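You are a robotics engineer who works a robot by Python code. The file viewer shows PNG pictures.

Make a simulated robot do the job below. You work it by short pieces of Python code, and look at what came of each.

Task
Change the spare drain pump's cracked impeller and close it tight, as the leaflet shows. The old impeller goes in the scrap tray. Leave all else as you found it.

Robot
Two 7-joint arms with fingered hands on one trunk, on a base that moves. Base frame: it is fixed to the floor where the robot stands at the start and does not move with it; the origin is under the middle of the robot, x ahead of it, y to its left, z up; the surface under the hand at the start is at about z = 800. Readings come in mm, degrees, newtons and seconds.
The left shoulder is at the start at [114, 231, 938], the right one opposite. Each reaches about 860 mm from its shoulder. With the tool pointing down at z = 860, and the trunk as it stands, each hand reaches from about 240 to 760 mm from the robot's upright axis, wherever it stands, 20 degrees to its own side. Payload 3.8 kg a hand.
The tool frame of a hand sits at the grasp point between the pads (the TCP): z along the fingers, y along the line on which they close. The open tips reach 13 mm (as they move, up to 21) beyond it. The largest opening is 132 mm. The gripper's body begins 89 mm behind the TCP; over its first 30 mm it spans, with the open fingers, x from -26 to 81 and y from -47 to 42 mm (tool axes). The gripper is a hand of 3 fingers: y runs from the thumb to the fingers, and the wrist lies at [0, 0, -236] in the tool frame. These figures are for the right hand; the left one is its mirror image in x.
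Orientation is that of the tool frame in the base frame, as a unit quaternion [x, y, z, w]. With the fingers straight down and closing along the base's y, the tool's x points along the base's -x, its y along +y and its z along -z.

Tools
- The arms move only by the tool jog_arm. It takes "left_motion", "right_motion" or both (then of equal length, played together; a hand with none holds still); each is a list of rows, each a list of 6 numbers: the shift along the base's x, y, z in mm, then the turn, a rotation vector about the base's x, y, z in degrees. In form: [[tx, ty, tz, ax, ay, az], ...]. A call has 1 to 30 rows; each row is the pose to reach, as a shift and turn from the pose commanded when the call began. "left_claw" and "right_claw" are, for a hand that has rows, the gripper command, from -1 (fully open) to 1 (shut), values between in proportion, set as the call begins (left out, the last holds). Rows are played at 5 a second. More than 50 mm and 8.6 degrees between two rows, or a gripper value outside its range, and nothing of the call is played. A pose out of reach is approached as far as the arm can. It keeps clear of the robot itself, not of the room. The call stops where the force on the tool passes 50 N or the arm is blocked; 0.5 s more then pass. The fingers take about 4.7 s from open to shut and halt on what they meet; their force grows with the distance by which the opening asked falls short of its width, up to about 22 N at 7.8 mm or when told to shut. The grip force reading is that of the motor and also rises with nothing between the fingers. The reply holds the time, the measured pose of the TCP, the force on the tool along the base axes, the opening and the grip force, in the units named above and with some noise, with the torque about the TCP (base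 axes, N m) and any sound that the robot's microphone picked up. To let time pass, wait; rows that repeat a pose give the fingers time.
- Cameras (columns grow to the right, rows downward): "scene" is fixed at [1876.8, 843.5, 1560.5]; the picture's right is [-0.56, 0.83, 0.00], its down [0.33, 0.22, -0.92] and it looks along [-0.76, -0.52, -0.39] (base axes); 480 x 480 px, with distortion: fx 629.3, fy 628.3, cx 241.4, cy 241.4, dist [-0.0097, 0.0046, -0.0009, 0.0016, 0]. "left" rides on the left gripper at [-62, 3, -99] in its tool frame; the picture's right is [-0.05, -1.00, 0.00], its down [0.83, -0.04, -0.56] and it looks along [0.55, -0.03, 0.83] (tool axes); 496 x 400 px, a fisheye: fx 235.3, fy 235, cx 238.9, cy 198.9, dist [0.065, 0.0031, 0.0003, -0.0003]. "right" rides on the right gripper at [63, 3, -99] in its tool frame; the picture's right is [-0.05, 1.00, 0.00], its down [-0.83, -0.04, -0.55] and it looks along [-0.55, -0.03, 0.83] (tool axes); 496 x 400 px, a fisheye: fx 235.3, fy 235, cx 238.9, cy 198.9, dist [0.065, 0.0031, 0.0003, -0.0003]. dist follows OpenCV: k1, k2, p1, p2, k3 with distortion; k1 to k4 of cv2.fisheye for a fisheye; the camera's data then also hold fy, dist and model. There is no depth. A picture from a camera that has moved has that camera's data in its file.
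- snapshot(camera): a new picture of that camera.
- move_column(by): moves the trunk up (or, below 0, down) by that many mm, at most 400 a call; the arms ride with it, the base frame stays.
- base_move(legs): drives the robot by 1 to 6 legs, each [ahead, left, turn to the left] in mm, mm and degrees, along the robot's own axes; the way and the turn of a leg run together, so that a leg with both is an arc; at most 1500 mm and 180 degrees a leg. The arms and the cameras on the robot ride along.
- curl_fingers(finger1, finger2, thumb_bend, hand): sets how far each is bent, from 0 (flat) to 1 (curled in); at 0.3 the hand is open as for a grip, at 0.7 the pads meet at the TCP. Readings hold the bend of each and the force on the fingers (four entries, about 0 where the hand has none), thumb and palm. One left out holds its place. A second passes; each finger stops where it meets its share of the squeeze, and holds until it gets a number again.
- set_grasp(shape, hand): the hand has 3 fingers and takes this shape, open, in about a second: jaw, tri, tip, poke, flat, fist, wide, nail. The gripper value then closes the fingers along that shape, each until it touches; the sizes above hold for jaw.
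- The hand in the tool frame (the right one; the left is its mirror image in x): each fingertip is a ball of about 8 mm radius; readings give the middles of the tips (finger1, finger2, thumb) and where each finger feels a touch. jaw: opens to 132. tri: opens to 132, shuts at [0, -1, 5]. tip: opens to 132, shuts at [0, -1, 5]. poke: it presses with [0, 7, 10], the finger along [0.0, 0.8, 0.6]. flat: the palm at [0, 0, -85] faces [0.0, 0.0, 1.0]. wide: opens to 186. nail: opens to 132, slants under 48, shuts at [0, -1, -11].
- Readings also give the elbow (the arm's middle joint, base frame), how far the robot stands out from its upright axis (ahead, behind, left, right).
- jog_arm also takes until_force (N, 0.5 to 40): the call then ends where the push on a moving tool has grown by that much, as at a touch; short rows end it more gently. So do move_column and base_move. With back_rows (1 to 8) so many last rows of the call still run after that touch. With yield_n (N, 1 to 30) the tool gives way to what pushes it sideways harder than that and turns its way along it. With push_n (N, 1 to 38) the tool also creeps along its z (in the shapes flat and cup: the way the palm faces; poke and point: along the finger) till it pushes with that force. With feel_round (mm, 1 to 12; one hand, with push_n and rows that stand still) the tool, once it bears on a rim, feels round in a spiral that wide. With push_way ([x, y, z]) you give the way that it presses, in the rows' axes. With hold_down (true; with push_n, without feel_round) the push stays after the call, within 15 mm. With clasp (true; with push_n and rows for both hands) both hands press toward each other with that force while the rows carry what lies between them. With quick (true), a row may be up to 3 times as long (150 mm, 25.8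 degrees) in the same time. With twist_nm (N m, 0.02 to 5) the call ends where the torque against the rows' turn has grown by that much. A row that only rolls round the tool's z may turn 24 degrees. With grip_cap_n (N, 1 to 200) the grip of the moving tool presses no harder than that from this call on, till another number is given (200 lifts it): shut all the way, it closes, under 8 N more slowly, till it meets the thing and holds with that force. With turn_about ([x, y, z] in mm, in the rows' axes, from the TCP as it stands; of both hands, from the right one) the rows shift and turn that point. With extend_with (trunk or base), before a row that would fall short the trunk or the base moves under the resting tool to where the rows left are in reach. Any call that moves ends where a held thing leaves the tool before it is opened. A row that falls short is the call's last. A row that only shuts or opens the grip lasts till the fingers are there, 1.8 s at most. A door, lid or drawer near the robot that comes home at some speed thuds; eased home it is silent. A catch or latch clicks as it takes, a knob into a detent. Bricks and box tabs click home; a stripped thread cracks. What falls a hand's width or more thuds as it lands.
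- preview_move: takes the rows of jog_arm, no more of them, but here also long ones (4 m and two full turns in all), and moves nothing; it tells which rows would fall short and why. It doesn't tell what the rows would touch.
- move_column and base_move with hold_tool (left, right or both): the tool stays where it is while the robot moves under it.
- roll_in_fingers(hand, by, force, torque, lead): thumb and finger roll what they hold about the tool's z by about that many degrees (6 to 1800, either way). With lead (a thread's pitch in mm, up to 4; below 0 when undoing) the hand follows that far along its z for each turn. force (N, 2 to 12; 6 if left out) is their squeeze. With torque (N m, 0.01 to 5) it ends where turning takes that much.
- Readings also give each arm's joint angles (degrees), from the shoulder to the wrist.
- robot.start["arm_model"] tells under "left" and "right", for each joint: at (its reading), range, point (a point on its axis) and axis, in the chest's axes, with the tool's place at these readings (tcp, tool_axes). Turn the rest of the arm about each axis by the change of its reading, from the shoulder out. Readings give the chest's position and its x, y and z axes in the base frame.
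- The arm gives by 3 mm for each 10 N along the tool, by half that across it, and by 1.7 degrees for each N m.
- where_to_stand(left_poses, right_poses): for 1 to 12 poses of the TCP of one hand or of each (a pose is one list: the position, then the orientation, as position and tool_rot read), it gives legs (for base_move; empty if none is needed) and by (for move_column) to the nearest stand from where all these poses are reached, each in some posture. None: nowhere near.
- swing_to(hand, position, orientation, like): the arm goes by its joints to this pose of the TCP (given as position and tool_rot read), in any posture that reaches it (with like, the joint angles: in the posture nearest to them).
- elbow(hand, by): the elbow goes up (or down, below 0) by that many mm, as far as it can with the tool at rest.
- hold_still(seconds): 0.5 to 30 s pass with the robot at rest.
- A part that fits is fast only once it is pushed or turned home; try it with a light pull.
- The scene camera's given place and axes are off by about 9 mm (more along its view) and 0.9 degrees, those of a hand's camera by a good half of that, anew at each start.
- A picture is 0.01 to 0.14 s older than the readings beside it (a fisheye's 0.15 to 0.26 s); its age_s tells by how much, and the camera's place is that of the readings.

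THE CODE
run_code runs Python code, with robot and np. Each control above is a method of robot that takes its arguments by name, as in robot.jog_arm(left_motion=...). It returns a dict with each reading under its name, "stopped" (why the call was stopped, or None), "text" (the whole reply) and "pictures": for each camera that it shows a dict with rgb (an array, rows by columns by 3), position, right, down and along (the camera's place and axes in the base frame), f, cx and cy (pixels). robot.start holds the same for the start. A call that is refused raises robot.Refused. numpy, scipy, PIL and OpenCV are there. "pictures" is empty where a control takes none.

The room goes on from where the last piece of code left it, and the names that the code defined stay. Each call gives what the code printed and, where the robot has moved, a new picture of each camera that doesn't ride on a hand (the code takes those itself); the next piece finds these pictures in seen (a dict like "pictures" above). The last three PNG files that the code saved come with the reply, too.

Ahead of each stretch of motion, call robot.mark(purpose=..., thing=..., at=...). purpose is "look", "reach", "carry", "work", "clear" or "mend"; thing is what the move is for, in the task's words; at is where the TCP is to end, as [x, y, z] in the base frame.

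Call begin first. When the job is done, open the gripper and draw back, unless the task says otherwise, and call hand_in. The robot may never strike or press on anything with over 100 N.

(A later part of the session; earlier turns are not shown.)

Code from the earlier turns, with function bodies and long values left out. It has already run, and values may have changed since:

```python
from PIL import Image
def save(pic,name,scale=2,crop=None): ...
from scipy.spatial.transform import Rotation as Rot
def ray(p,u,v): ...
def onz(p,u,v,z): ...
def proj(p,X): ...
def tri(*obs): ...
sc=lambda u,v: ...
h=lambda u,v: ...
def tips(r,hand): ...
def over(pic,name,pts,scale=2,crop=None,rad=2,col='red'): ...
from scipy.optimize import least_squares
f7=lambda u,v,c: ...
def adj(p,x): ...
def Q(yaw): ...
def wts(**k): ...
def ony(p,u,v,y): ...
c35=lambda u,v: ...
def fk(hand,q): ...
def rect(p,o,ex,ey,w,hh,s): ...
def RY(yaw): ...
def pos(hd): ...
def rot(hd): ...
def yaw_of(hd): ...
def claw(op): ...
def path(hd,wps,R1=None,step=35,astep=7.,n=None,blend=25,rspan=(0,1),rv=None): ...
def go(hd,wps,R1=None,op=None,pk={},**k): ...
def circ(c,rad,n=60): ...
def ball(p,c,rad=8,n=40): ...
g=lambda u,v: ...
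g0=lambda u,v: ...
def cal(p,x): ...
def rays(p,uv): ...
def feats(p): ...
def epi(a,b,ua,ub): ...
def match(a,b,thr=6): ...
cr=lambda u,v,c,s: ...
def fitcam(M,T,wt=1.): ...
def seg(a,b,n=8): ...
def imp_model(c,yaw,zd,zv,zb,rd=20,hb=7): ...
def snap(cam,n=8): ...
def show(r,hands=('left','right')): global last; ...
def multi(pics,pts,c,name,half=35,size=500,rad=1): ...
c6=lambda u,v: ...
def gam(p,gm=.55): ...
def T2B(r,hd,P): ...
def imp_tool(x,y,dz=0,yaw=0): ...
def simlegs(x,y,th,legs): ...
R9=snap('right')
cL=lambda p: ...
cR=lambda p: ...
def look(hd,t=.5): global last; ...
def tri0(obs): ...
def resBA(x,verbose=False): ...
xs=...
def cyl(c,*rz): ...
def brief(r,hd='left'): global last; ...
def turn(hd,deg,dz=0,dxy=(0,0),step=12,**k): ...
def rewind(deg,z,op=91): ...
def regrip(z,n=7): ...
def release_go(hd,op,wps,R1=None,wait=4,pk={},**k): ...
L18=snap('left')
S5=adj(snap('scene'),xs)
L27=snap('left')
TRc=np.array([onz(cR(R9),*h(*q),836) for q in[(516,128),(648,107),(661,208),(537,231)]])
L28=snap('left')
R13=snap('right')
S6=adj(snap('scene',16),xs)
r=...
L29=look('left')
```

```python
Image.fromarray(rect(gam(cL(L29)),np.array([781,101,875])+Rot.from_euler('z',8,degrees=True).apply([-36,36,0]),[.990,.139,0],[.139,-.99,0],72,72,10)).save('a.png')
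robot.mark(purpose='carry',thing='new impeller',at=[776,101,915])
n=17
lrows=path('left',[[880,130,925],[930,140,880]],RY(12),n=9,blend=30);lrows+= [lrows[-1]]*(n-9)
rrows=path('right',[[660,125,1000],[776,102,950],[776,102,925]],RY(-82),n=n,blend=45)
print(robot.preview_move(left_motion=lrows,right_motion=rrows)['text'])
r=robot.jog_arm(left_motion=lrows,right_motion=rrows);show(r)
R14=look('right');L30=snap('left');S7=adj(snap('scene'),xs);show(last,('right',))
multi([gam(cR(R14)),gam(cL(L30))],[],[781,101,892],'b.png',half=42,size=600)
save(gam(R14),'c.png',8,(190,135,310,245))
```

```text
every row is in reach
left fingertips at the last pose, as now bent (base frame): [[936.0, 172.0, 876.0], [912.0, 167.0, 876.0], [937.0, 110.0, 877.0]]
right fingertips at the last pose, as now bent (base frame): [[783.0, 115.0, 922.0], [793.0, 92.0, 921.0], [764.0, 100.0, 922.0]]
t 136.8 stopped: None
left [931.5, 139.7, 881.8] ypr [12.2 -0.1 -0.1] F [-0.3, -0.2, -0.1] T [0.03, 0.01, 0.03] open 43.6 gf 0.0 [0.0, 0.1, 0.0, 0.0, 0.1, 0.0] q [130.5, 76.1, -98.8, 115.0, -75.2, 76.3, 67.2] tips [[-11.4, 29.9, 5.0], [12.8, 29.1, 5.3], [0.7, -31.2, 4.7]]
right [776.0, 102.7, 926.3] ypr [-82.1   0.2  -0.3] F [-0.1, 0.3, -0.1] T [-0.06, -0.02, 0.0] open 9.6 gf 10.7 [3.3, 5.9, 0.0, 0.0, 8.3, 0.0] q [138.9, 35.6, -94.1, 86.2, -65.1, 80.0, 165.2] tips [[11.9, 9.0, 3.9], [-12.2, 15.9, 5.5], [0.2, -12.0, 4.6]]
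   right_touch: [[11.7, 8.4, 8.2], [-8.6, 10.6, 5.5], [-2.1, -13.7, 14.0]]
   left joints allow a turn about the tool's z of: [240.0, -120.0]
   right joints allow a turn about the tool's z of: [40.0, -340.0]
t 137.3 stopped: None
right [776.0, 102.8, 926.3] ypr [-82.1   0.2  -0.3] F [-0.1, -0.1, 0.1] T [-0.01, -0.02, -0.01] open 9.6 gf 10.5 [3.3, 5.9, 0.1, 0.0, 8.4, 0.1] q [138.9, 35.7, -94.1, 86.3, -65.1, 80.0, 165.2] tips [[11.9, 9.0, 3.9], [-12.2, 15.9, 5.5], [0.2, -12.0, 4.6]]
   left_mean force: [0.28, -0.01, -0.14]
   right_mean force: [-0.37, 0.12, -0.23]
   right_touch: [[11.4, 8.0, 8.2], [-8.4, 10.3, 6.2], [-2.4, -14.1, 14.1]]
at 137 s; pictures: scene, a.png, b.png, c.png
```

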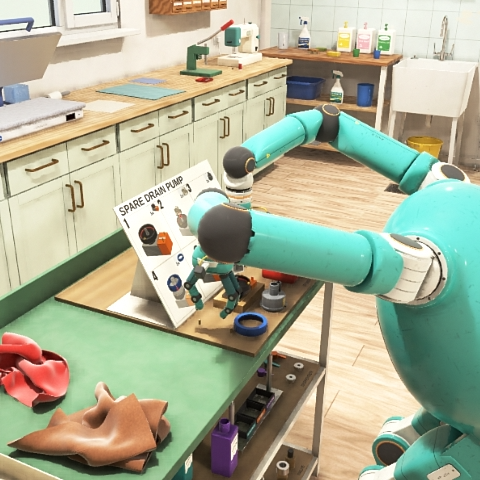

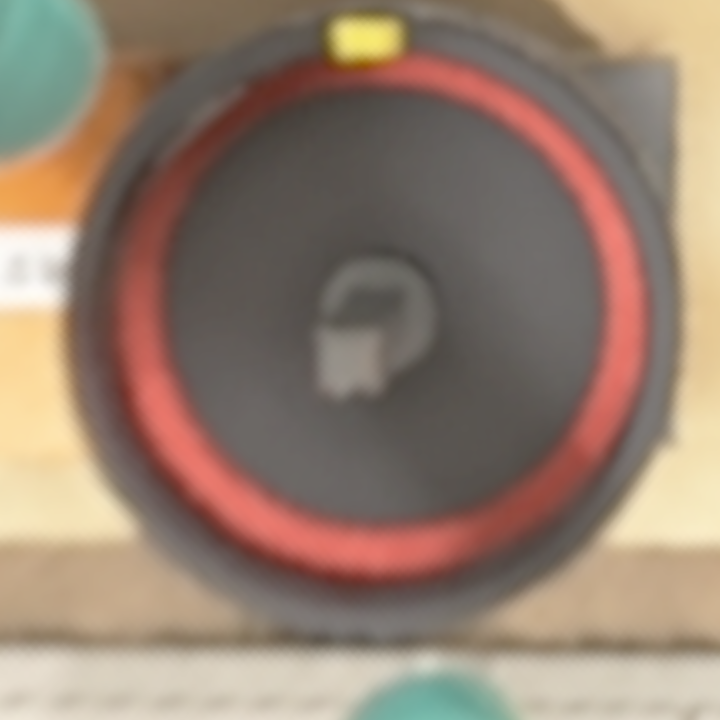

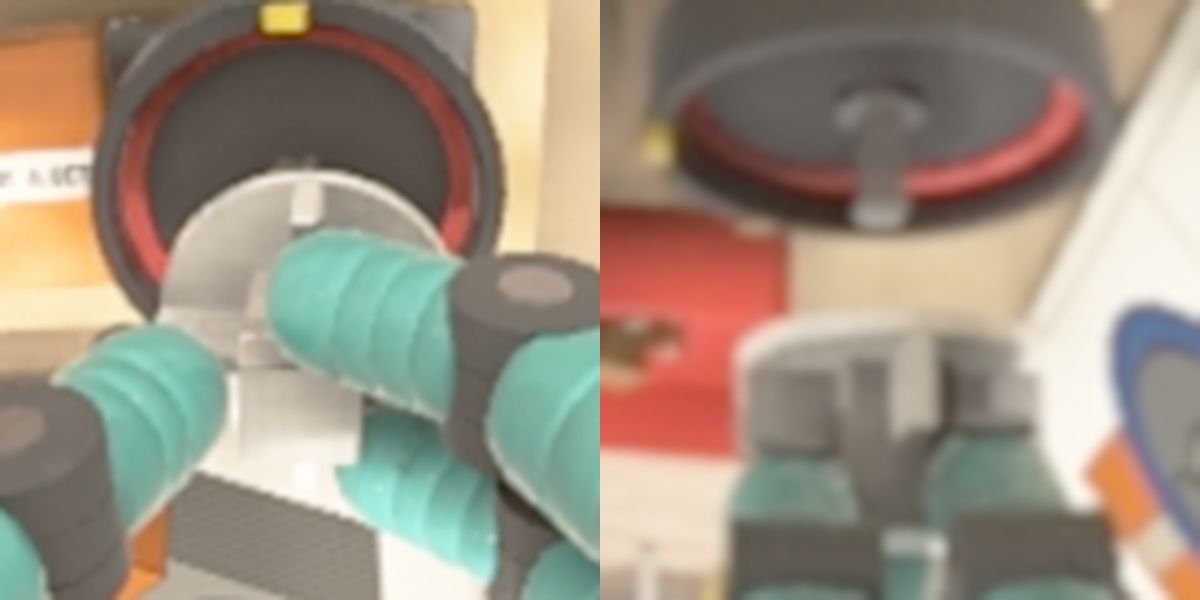

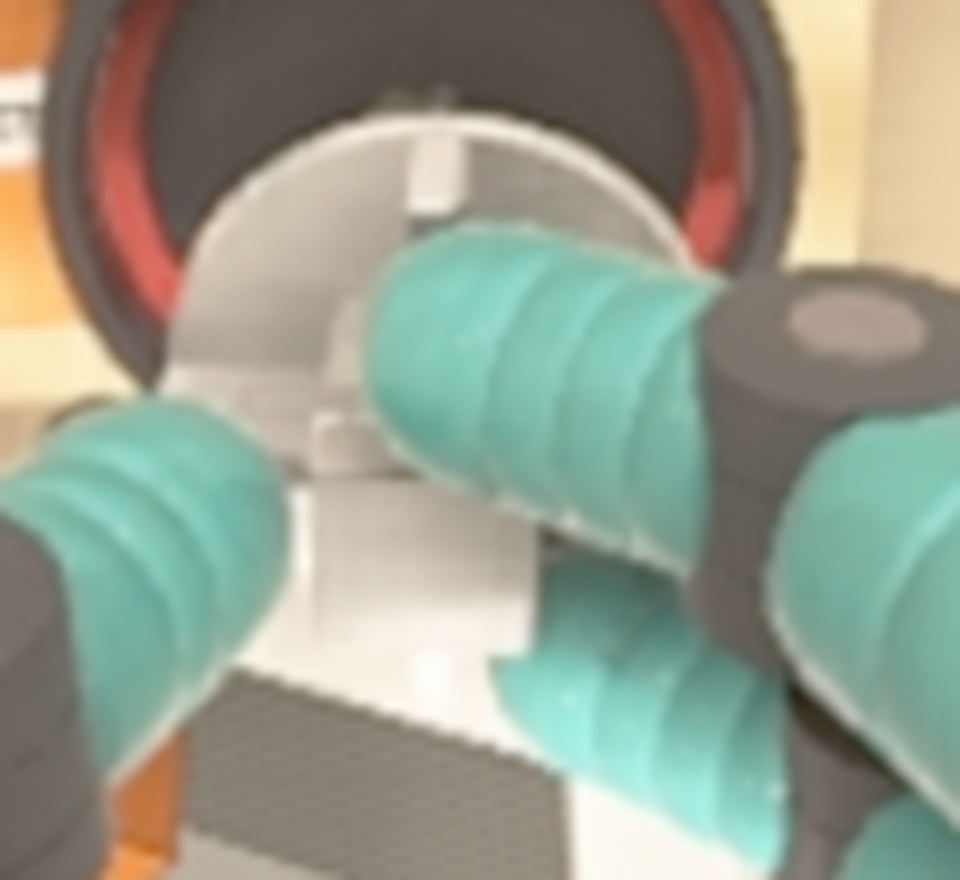

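```python
c8=lambda u,v:cr(u,v,(190,135),8)
# impeller frame: origin at disc bottom centre, z up, x along the pump axis(+x), y toward the robot
ZD,ZV,ZB,RD,HB=2.6,15.6,26.1,19.3,6.7
def imp_pts():
    return np.vstack([imp_model([0,0],0,ZD,ZV,ZB,RD,HB),circ([0,0,0],RD,48)])
def place(x,P): return Rot.from_euler('ZYX',x[3:6],degrees=True).apply(P)+x[:3]
kp3=np.array([[-HB,HB,ZB],[-HB,-HB,ZB],[HB,-HB,ZB],[0,-RD,ZV],[0,RD,ZV],[0,RD,ZD]])
kp2=np.array([c6(417,383),c6(418,515),c6(578,521),c6(504,559),c8(435,212),c8(440,133)])
outl=np.array([c8(440,112),c8(300,148),c8(560,138),c8(640,192),c8(230,205)])
def dcurve(p,P,uv):
    q=proj(p,P);return np.array([np.min(np.linalg.norm(q-w,axis=1)) for w in uv])
def rI(x,p): return np.r_[(proj(p,place(x,kp3))-kp2).ravel(),dcurve(p,place(x,circ([0,0,0],RD,1500)),outl)]
sI=least_squares(lambda x:np.r_[rI(x,cR(R14)),(x[2]-(926.3-28.8))/2],[781,103,897.5,8,0,0]);xI=sI.x;print(xI,sI.fun)
def pump_pts(c):
    Rz=Rot.from_euler('z',8,degrees=True);sq=np.vstack([Rot.from_euler('z',90*k,degrees=True).apply(seg([3,-3,877],[3,3,877],5)) for k in range(4)])
    return np.vstack([Rz.apply(sq)+[c[0],c[1],0],cyl(c,(32.5,868),(6.2,861))])
multi([gam(cR(R14)),gam(cL(L30))],np.vstack([place(xI,imp_pts()),pump_pts([781,101])]),[781,101,887],'b.png',half=46,size=640)
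multi([gam(cL(L29)),gam(S6)],pump_pts([781,101]),[781,101,868],'a.png',half=38,size=560)
u,v=proj(cL(L30),[781,101,890])[0].astype(int);print(u,v);save(gam(L30),'c.png',9,(u-52,v-55,u+52,v+55))
```

```text
[782.12 103.55 897.88   4.83  -2.43  -0.19] [-0.26  0.12  0.35  0.31  0.    0.13 -0.11 -0.51 -0.07 -0.48  0.28 -0.55
  0.29  0.12  0.29  0.33  0.1   0.19]
242 342
at 137 s; pictures: b.png, a.png, c.png
```

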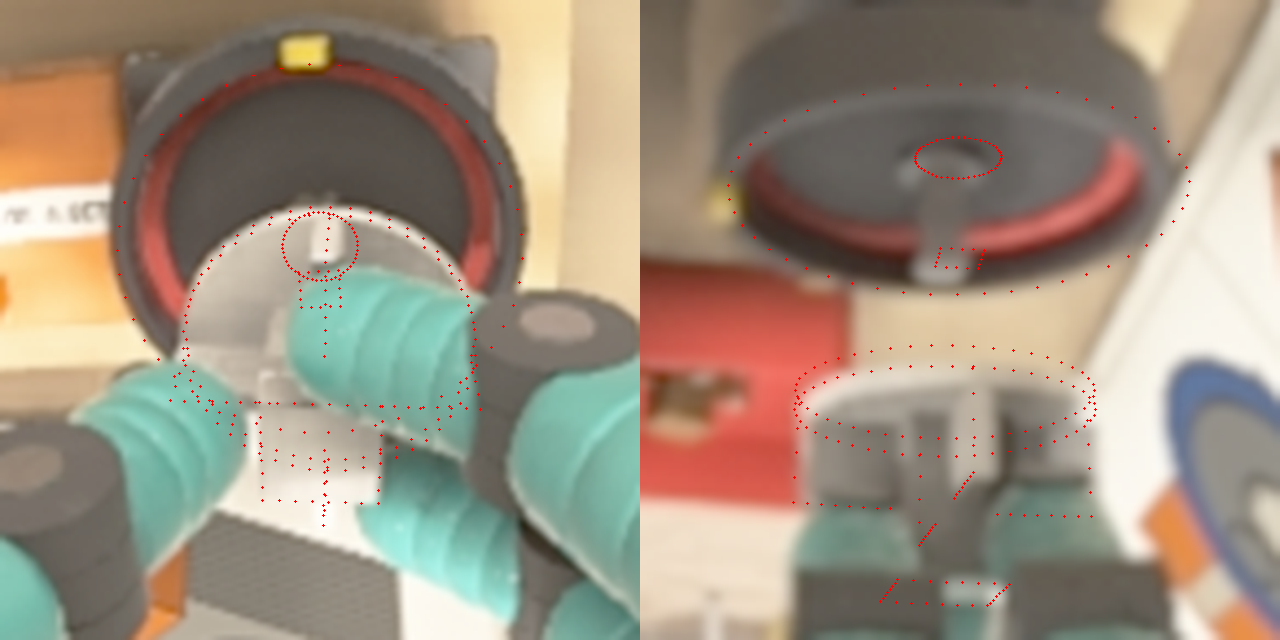

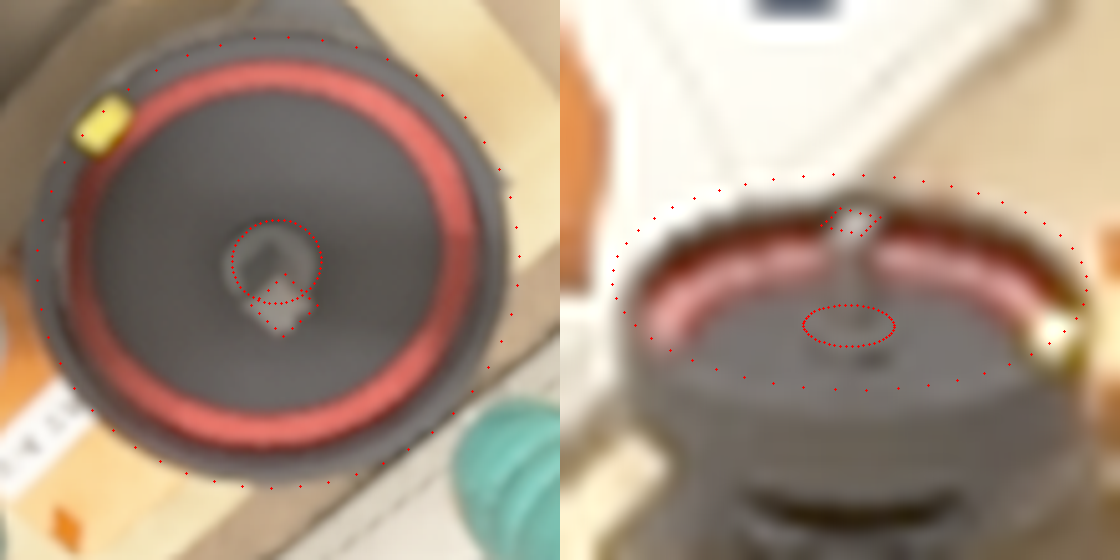

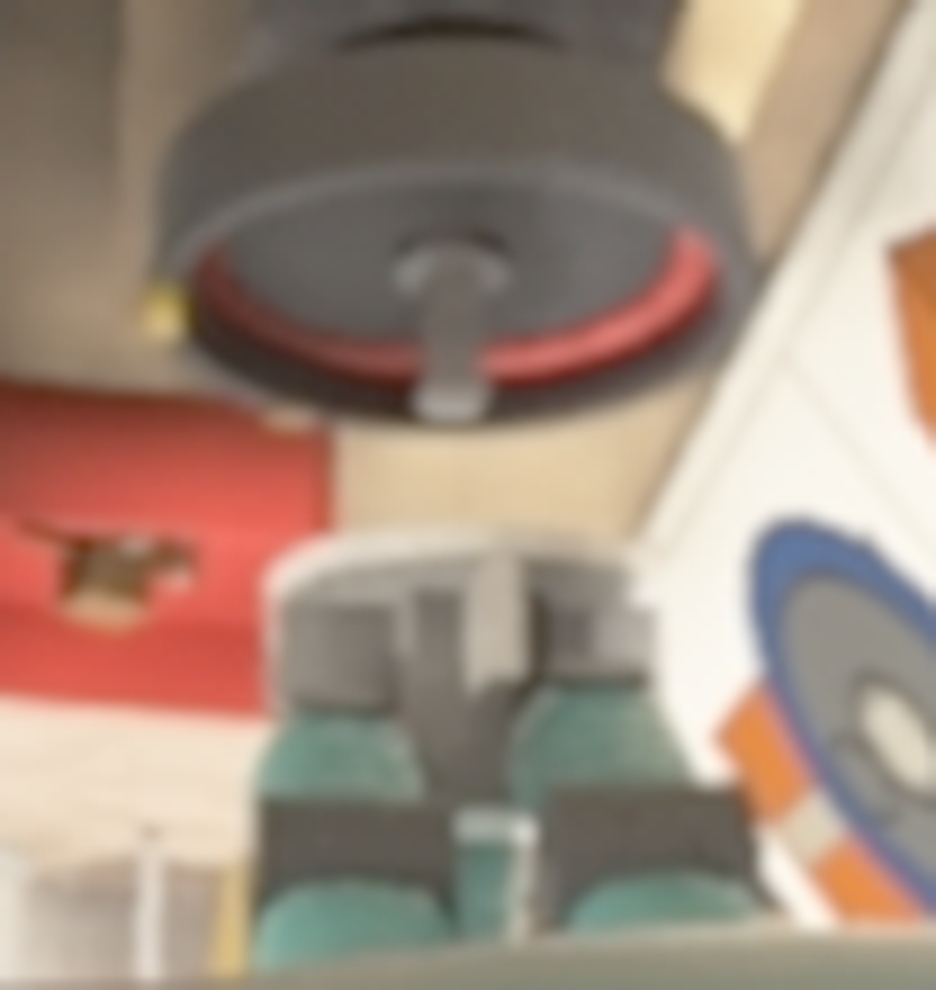

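```python
rT=rot('right').inv().apply(xI[:3]-pos('right'));RI=rot('right').inv()*Rot.from_euler('ZYX',xI[3:6],degrees=True);print(rT)
Rgoal=Rot.from_euler('z',8,degrees=True)*RI.inv()
tgt=xI[:3]+Rot.from_euler('z',8,degrees=True).apply([-1.45,.5,-17.5])
r=go('right',[tgt-Rgoal.apply(rT)],Rgoal,pk=dict(step=5))
def view(name='b.png'):
    global Rk,Lk,xk
    Rk=look('right');Lk=snap('left')
    xk=np.r_[pos('right')+rot('right').apply(rT),(rot('right')*RI).as_euler('ZYX',degrees=True)];print('imp',xk,last['right_mean force'],last['right_wrist_torque'])
    a=cR(Rk);b=cL(Lk);b['position']=b['position']+[0,0.4,-1.5]
    multi([gam(a),gam(b)],np.vstack([place(xk,imp_pts()),pump_pts([780.6,103.8])+[0,0,-.5]]),[781,103,877],name,half=38,size=640)
    save(gam(Lk),'c.png',12,(202,297,282,372))
view()
```

```text
[-0.18  6.32 28.39]
t 138.6 stopped: None
right [775.6, 101.9, 909.2] ypr [-78.7   0.7  -2.5] F [-0.6, 0.2, 0.5] T [-0.02, 0.01, 0.0] open 9.6 gf 10.6 [3.3, 6.0, 0.0, 0.0, 8.3, 0.0] q [137.7, 33.6, -95.0, 84.9, -66.2, 80.7, 162.0] tips [[11.9, 9.0, 3.9], [-12.2, 15.9, 5.5], [0.2, -12.0, 4.6]]
   right_touch: [[11.4, 8.0, 8.4], [-9.0, 11.5, 5.5], [-1.6, -13.4, 14.0]]
   right joints allow a turn about the tool's z of: [10.0, -330.0]
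imp [780.32 103.07 880.76   8.24  -0.19   0.24] [0.17, -0.04, 0.04] [-0.04, 0.04, 0.02]
at 139 s; pictures: scene, b.png, c.png
```

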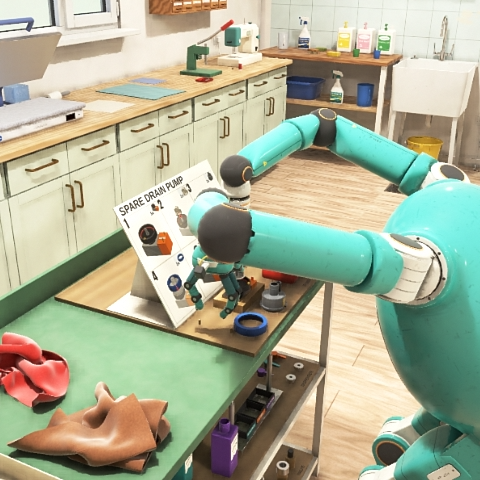

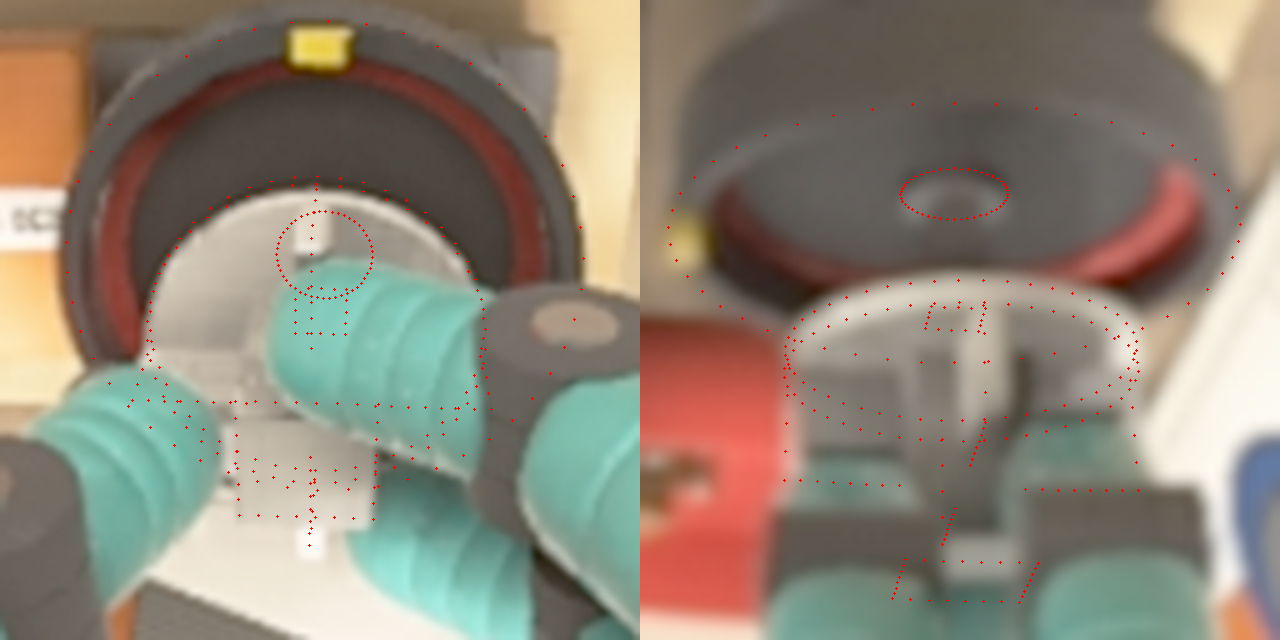

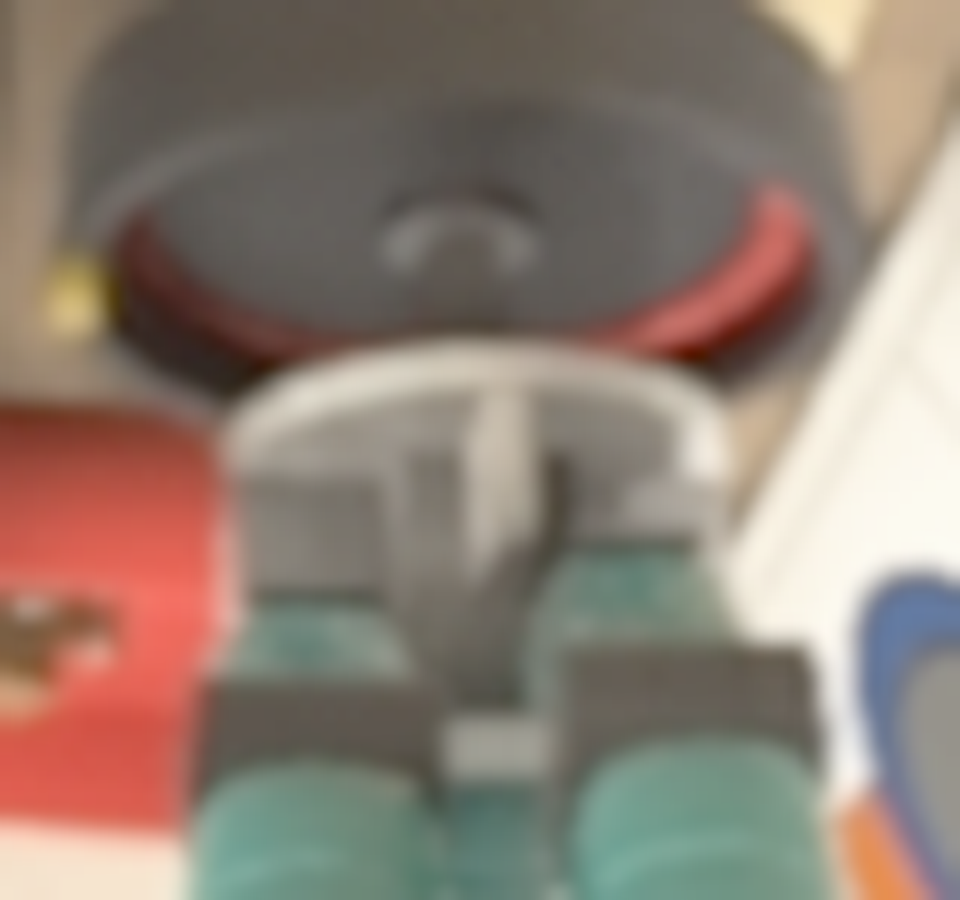

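```python
robot.mark(purpose='work',thing='new impeller',at=[775.5,102.6,888])
r=robot.jog_arm(right_motion=[[-.1,.65,-z,0,0,0] for z in np.arange(1,15)],until_force=3);show(r,('right',))
view()
```

```text
t 142.4 stopped: None
right [774.8, 102.5, 895.2] ypr [-78.7   0.7  -2.5] F [1.2, 1.5, 1.3] T [0.02, -0.01, 0.0] open 9.1 gf 12.6 [5.5, 6.2, 0.1, 0.1, 8.8, 0.1] q [136.6, 33.4, -95.6, 85.6, -67.2, 79.3, 162.6] tips [[11.9, 9.0, 3.9], [-12.7, 15.8, 5.4], [0.2, -12.0, 4.6]]
   right_touch: [[11.3, 8.3, 8.7], [-7.7, 11.1, 6.3], [-2.0, -14.2, 14.0]]
   right joints allow a turn about the tool's z of: [10.0, -340.0]
imp [779.62 103.67 866.56   8.24  -0.19   0.24] [1.25, 1.84, 0.19] [0.0, -0.03, -0.01]
at 143 s; pictures: scene, b.png, c.png
```

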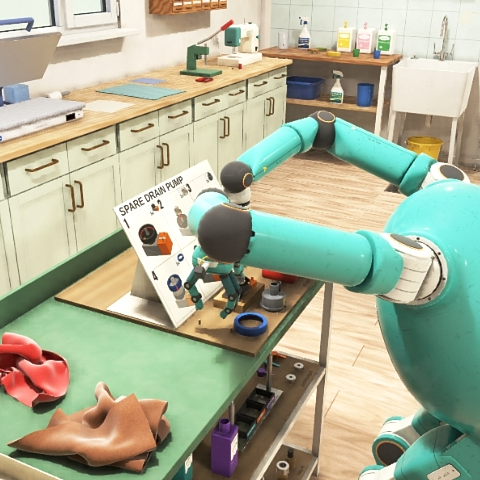

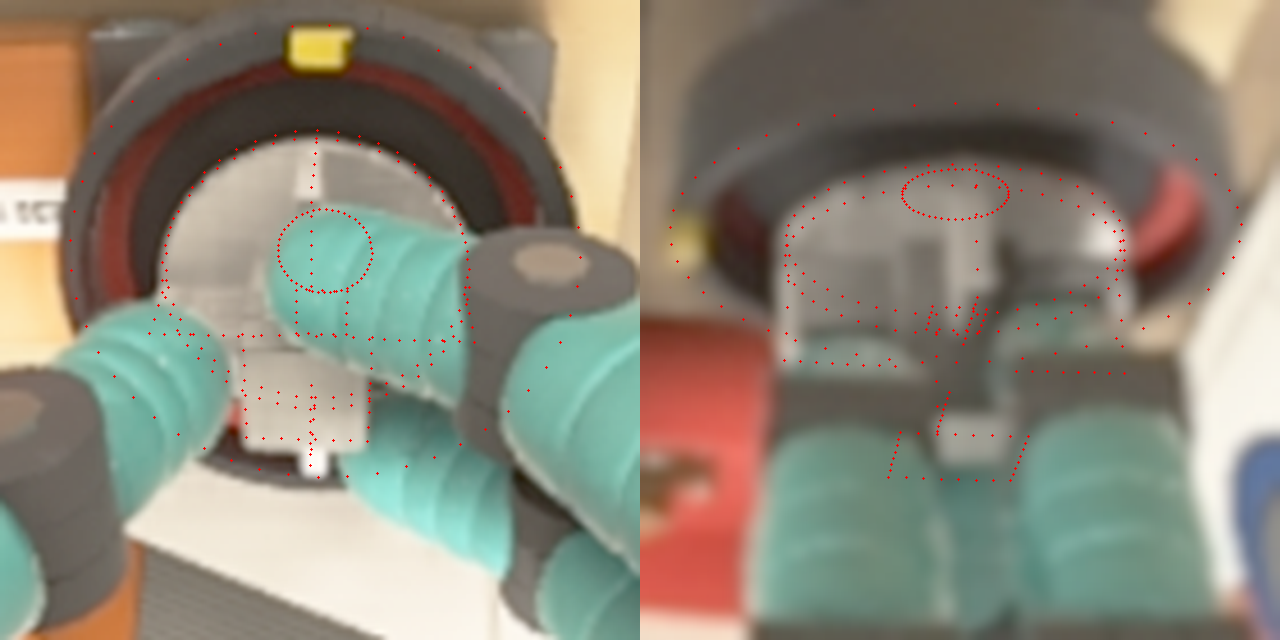

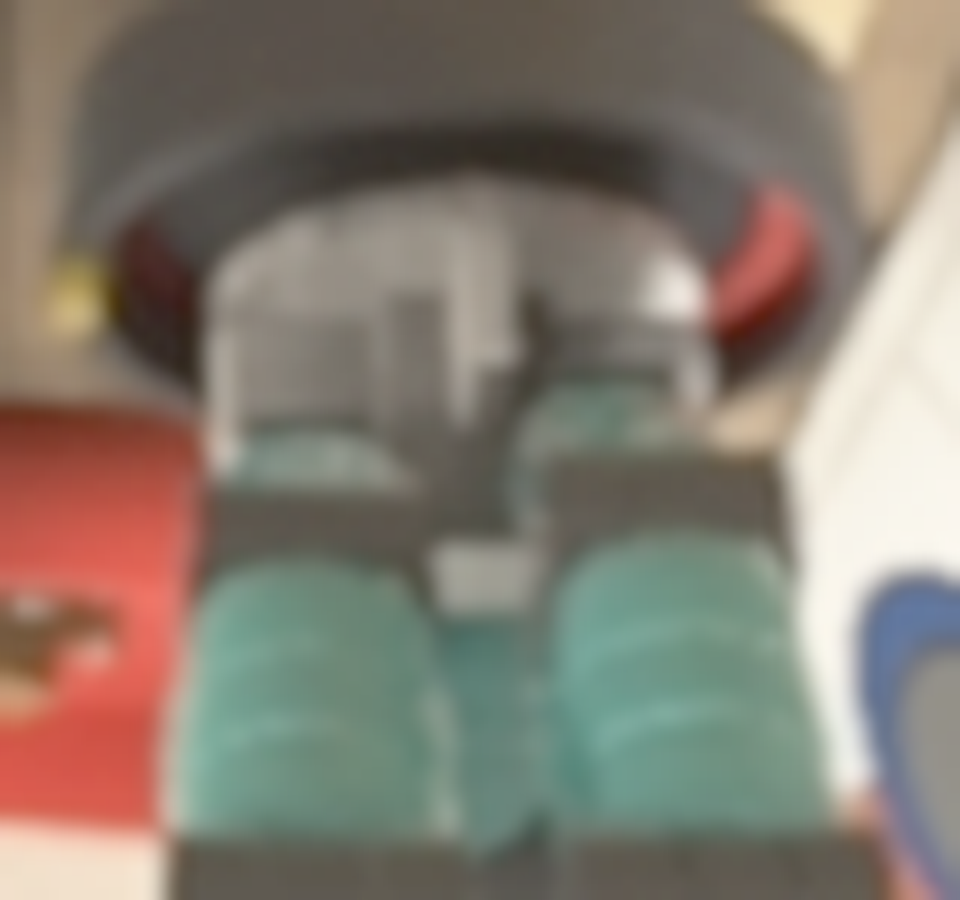

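```python
r=robot.jog_arm(right_motion=[[.3,.3,-z,0,0,0] for z in np.arange(1,15)],until_force=14);show(r,('right',))
view()
```

```text
t 146.1 stopped: stopped in row 13 (right hand): the force on the tool changed by as much as was asked; the commanded pose now lies on the row's line, as far along as the tool got
right [776.6, 103.0, 891.8] ypr [-79.    0.3  -2.7] F [-0.4, 0.2, 2.6] T [-0.01, 0.04, -0.03] open 9.9 gf 15.1 [9.7, 8.0, 0.0, 0.0, 15.0, 0.0] q [137.3, 33.0, -97.1, 85.8, -66.9, 78.1, 162.8] tips [[11.6, 8.6, 4.7], [-12.7, 15.8, 5.4], [-0.4, -13.2, 3.5]]
   right_touch: [[9.8, 6.8, 8.9], [-8.0, 10.6, 4.9], [-0.9, -14.1, 14.0]]
   right joints allow a turn about the tool's z of: [10.0, -340.0]
imp [781.47 103.89 863.14   7.93  -0.    -0.24] [-0.4, 0.37, 2.73] [-0.02, 0.05, -0.01]
at 147 s; pictures: scene, b.png, c.png
```

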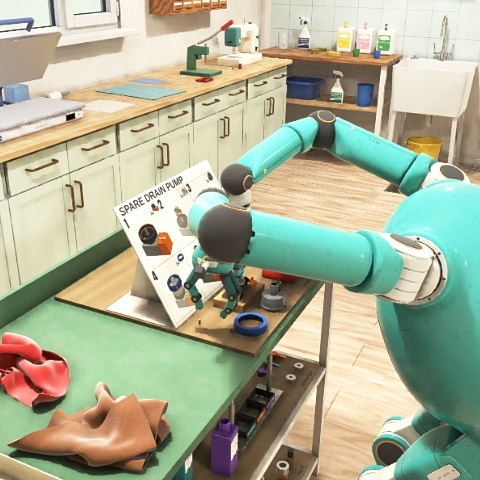

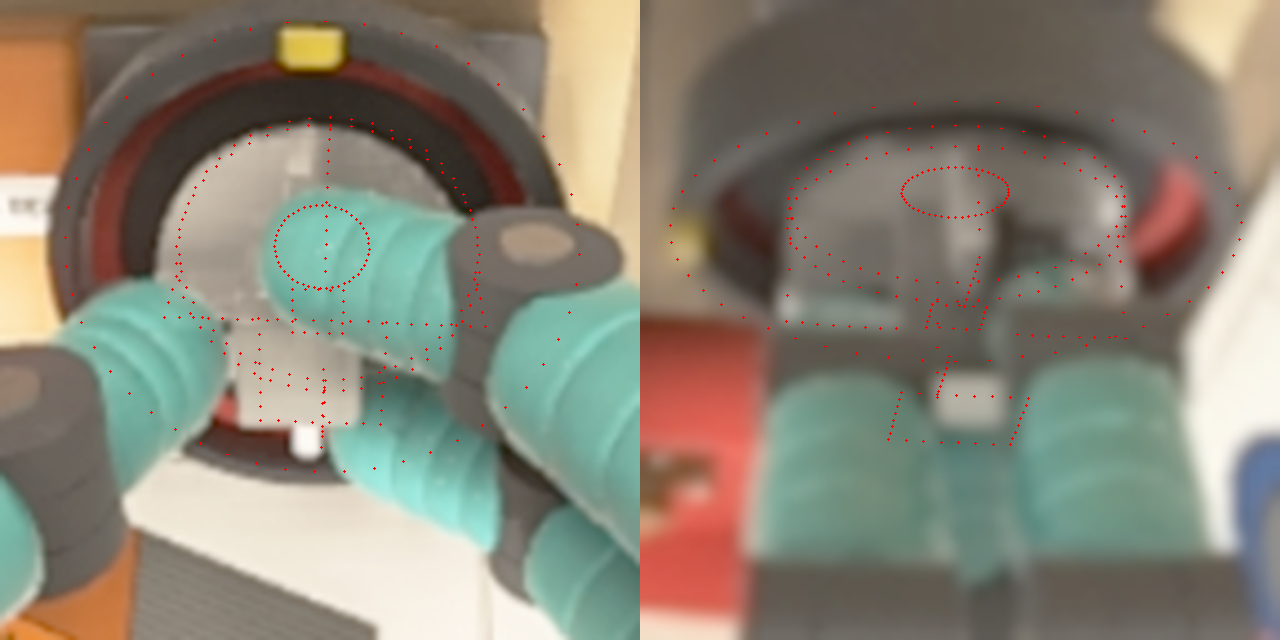

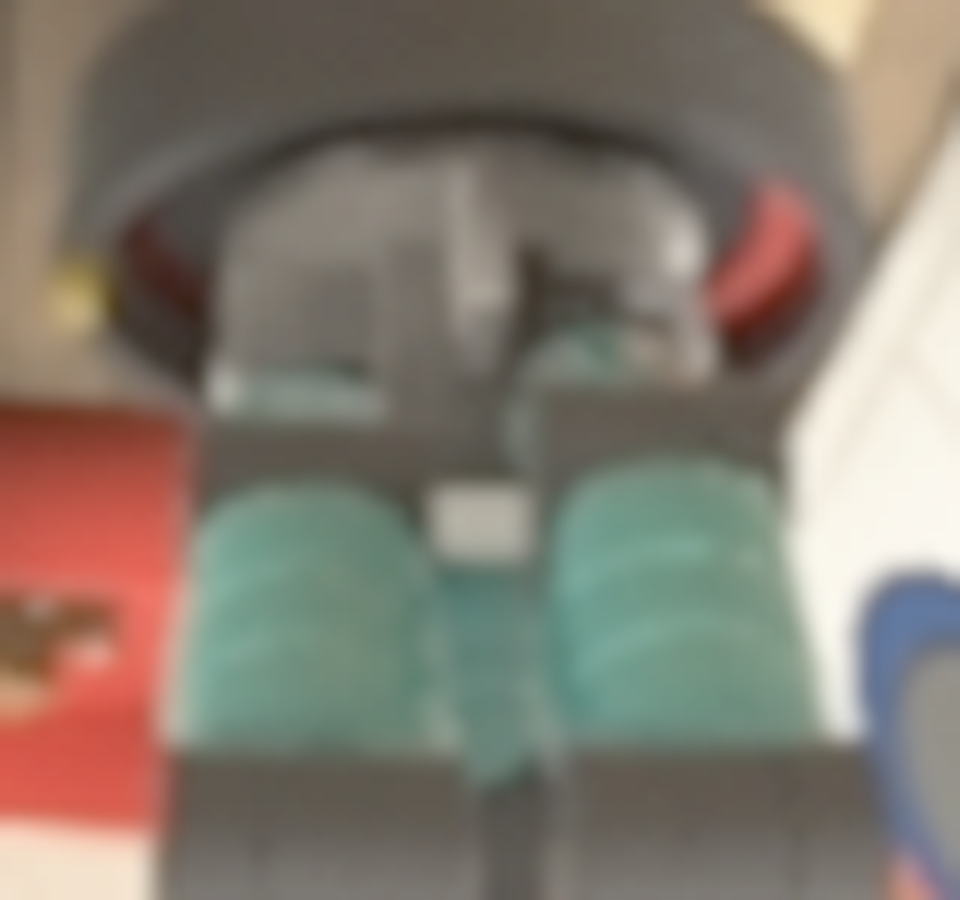

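```python
Lseat=Lk;Rseat=Rk
r=robot.jog_arm(right_motion=[[0,0,z,0,0,0] for z in(.7,1.4,2.1,2.8,3.3)],until_force=5.5);show(r,('right',))
view()
Image.fromarray(np.hstack([np.array(Image.fromarray(gam(p)['rgb']).crop((212,297,272,362)).resize((600,650),Image.LANCZOS)) for p in(Lseat,Lk)])).save('c.png')
```

```text
t 147.9 stopped: None
right [776.1, 103.4, 892.5] ypr [-79.    0.3  -2.7] F [0.1, -0.7, 0.2] T [-0.02, -0.01, 0.0] open 9.8 gf 15.0 [8.9, 8.1, 0.1, 0.1, 14.1, 0.1] q [137.5, 33.1, -96.9, 85.9, -66.6, 78.3, 162.7] tips [[11.6, 8.6, 4.7], [-12.7, 15.8, 5.4], [-0.4, -13.2, 3.5]]
   right_touch: [[10.1, 7.4, 7.9], [-7.5, 11.6, 5.5], [-1.3, -13.3, 13.4]]
   right joints allow a turn about the tool's z of: [10.0, -340.0]
imp [780.97 104.19 863.94   7.93  -0.    -0.24] [-0.07, 0.04, -0.19] [-0.03, -0.01, 0.0]
at 148 s; pictures: scene, b.png, c.png
```

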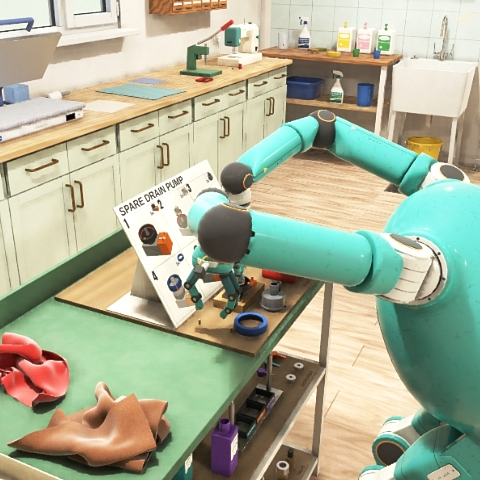

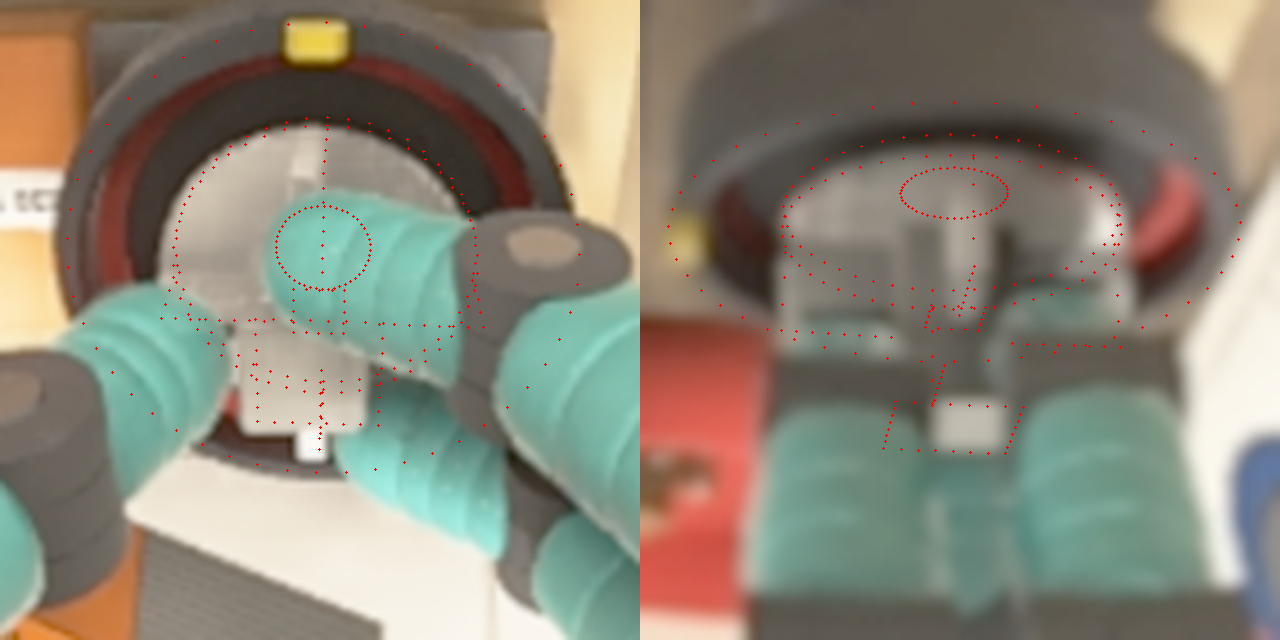

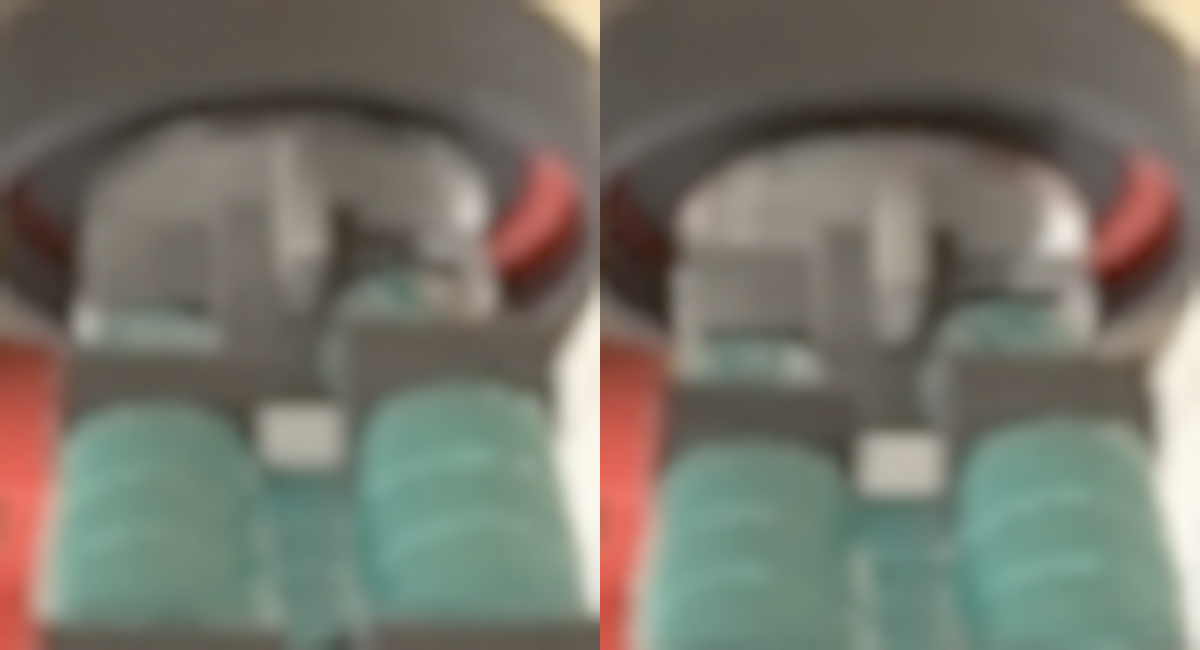

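```python
EX=np.array([.9903,.1392,0]);EY=np.array([-.1392,.9903,0]);C0=np.array([780.8,102,0])
def onpl(p,u,v,n,off):
    o,d=ray(p,u,v);X=o+d*((C0@n+off-o@n)/(d@n));return np.array([(X-C0)@EX,(X-C0)@EY,X[2]])
b=cL(L30)
c12=lambda u,v:cr(u,v,(202,297),12);c10=lambda u,v:cr(u,v,(212,297),10);c9=lambda u,v:cr(u,v,(190,287),9)
print('collar near edge',onpl(b,*c9(452,243),EX,6.2),'sides',onpl(b,*c9(395,277),EX,0),onpl(b,*c9(508,277),EX,0),'shaft top',onpl(b,*c9(452,403),EX,0))
print('rim near outer',onpl(b,*c9(452,162),EX,32.5),'far outer',onpl(b,*c9(452,438),EX,-32.5),'key',onpl(b,*c9(165,320),EX,0))
print('seat: disc near bottom',onpl(b,*c10(290,108),EX,19.3),'boss near',onpl(b,*c10(300,402),EX,6.7),'far',onpl(b,*c10(300,472),EX,-6.7))
print('pulled: disc',onpl(b,*c10(290,130),EX,19.3),'boss near',onpl(b,*c10(300,430),EX,6.7),'far',onpl(b,*c10(300,500),EX,-6.7))
save(gam(L18),'a.png',9,(232,270,342,370))
multi([gam(S5),gam(adj(snap('scene',16),xs))],[],[781,101,875],'b.png',half=40,size=560)
```

```text
collar near edge [  6.2    2.26 863.1 ] sides [  0.     7.69 864.28] [  0.    -4.6  863.56] shaft top [ -0.     1.59 878.96]
rim near outer [ 32.5    5.49 868.9 ] far outer [-32.5   -2.42 868.43] key [  0.    31.87 871.46]
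seat: disc near bottom [ 19.3    3.15 863.85] boss near [  6.7    0.87 887.4 ] far [ -6.7   -0.83 888.73]
pulled: disc [ 19.3    3.17 866.18] boss near [  6.7    0.89 890.14] far [ -6.7   -0.8  891.56]
at 148 s; pictures: a.png, b.png
```

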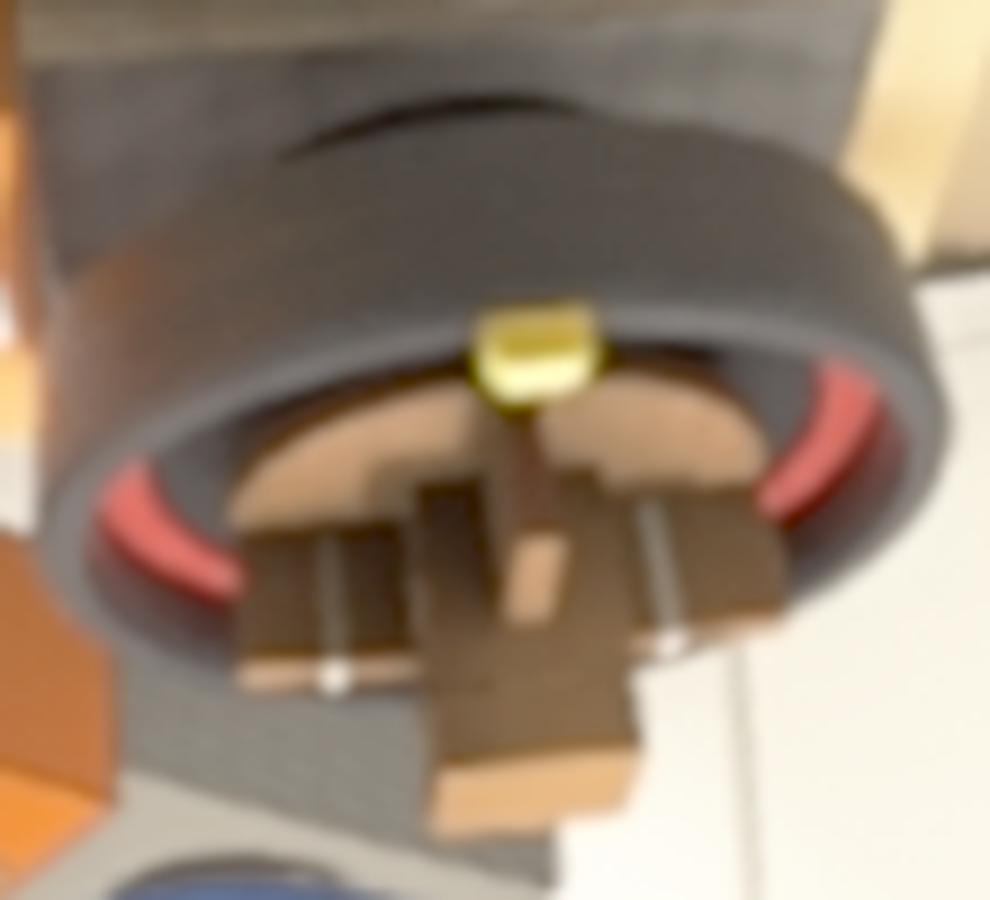

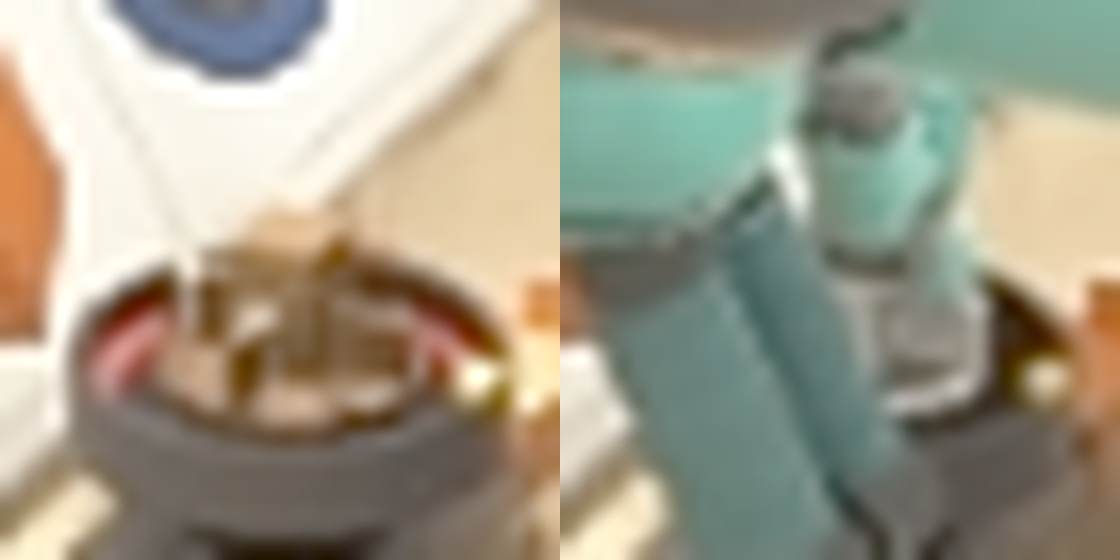

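```python
b=cL(L18);c9b=lambda u,v:cr(u,v,(232,270),9)
print('old: rim near',onpl(b,*c9b(540,303),EY,32.5),'rim sides',onpl(b,*c9b(42,555),EY,0),onpl(b,*c9b(950,425),EY,0),'boss',onpl(b,*c9b(540,757),EY,6.7),onpl(b,*c9b(530,822),EY,-6.7),'key top',onpl(b,*c9b(540,375),EY,30.5))
r=robot.jog_arm(right_motion=[[0,0,-z,0,0,0] for z in np.arange(1,17)],until_force=24);show(r,('right',));print(r['text'][-300:])
view()
Image.fromarray(np.hstack([np.array(Image.fromarray(gam(p)['rgb']).crop((212,297,272,362)).resize((600,650),Image.LANCZOS)) for p in(Lseat,Lk)])).save('c.png')
```

```text
old: rim near [  0.11  32.5  869.09] rim sides [-32.9   -0.   868.12] [ 33.8   -0.   864.75] boss [ -0.62   6.7  888.06] [ -0.26  -6.7  888.12] key top [ -0.31  30.5  872.88]
t 151.8 stopped: None
right [777.2, 102.3, 890.2] ypr [-79.1   0.1  -2.6] F [-1.8, 1.3, 22.3] T [0.06, 0.21, -0.02] open 10.8 gf 14.9 [16.1, 7.5, 0.1, 0.0, 23.9, 0.0] q [137.1, 32.9, -97.1, 85.8, -67.2, 77.8, 163.0] tips [[12.5, 8.7, 2.4], [-12.7, 14.1, 3.9], [-0.4, -13.2, 3.5]]
   right_touch: [[11.0, 6.4, 9.0], [-8.2, 8.8, 4.9], [-1.2, -14.0, 13.1]]
   right joints allow a turn about the tool's z of: [10.0, -340.0]
 z of: [10.0, -340.0]
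trunk travel left (down, up): [-367.0, 115.0]
robot x, y, heading: [668.3, 580.8, -82.3]
stands out: [539.0, 280.0, 520.0, 303.0]
chest position: [674.3, 539.5, 1065.9]
chest axes: [[0.1149, -0.8796, -0.4617], [0.9916, 0.1294, 0.0002], [0.0595, -0.4578, 0.8871]]
stops so far: 1
imp [782.08 103.11 861.54   7.93   0.01  -0.41] [-1.78, 1.35, 23.24] [0.01, 0.19, -0.03]
at 152 s; pictures: scene, b.png, c.png
```

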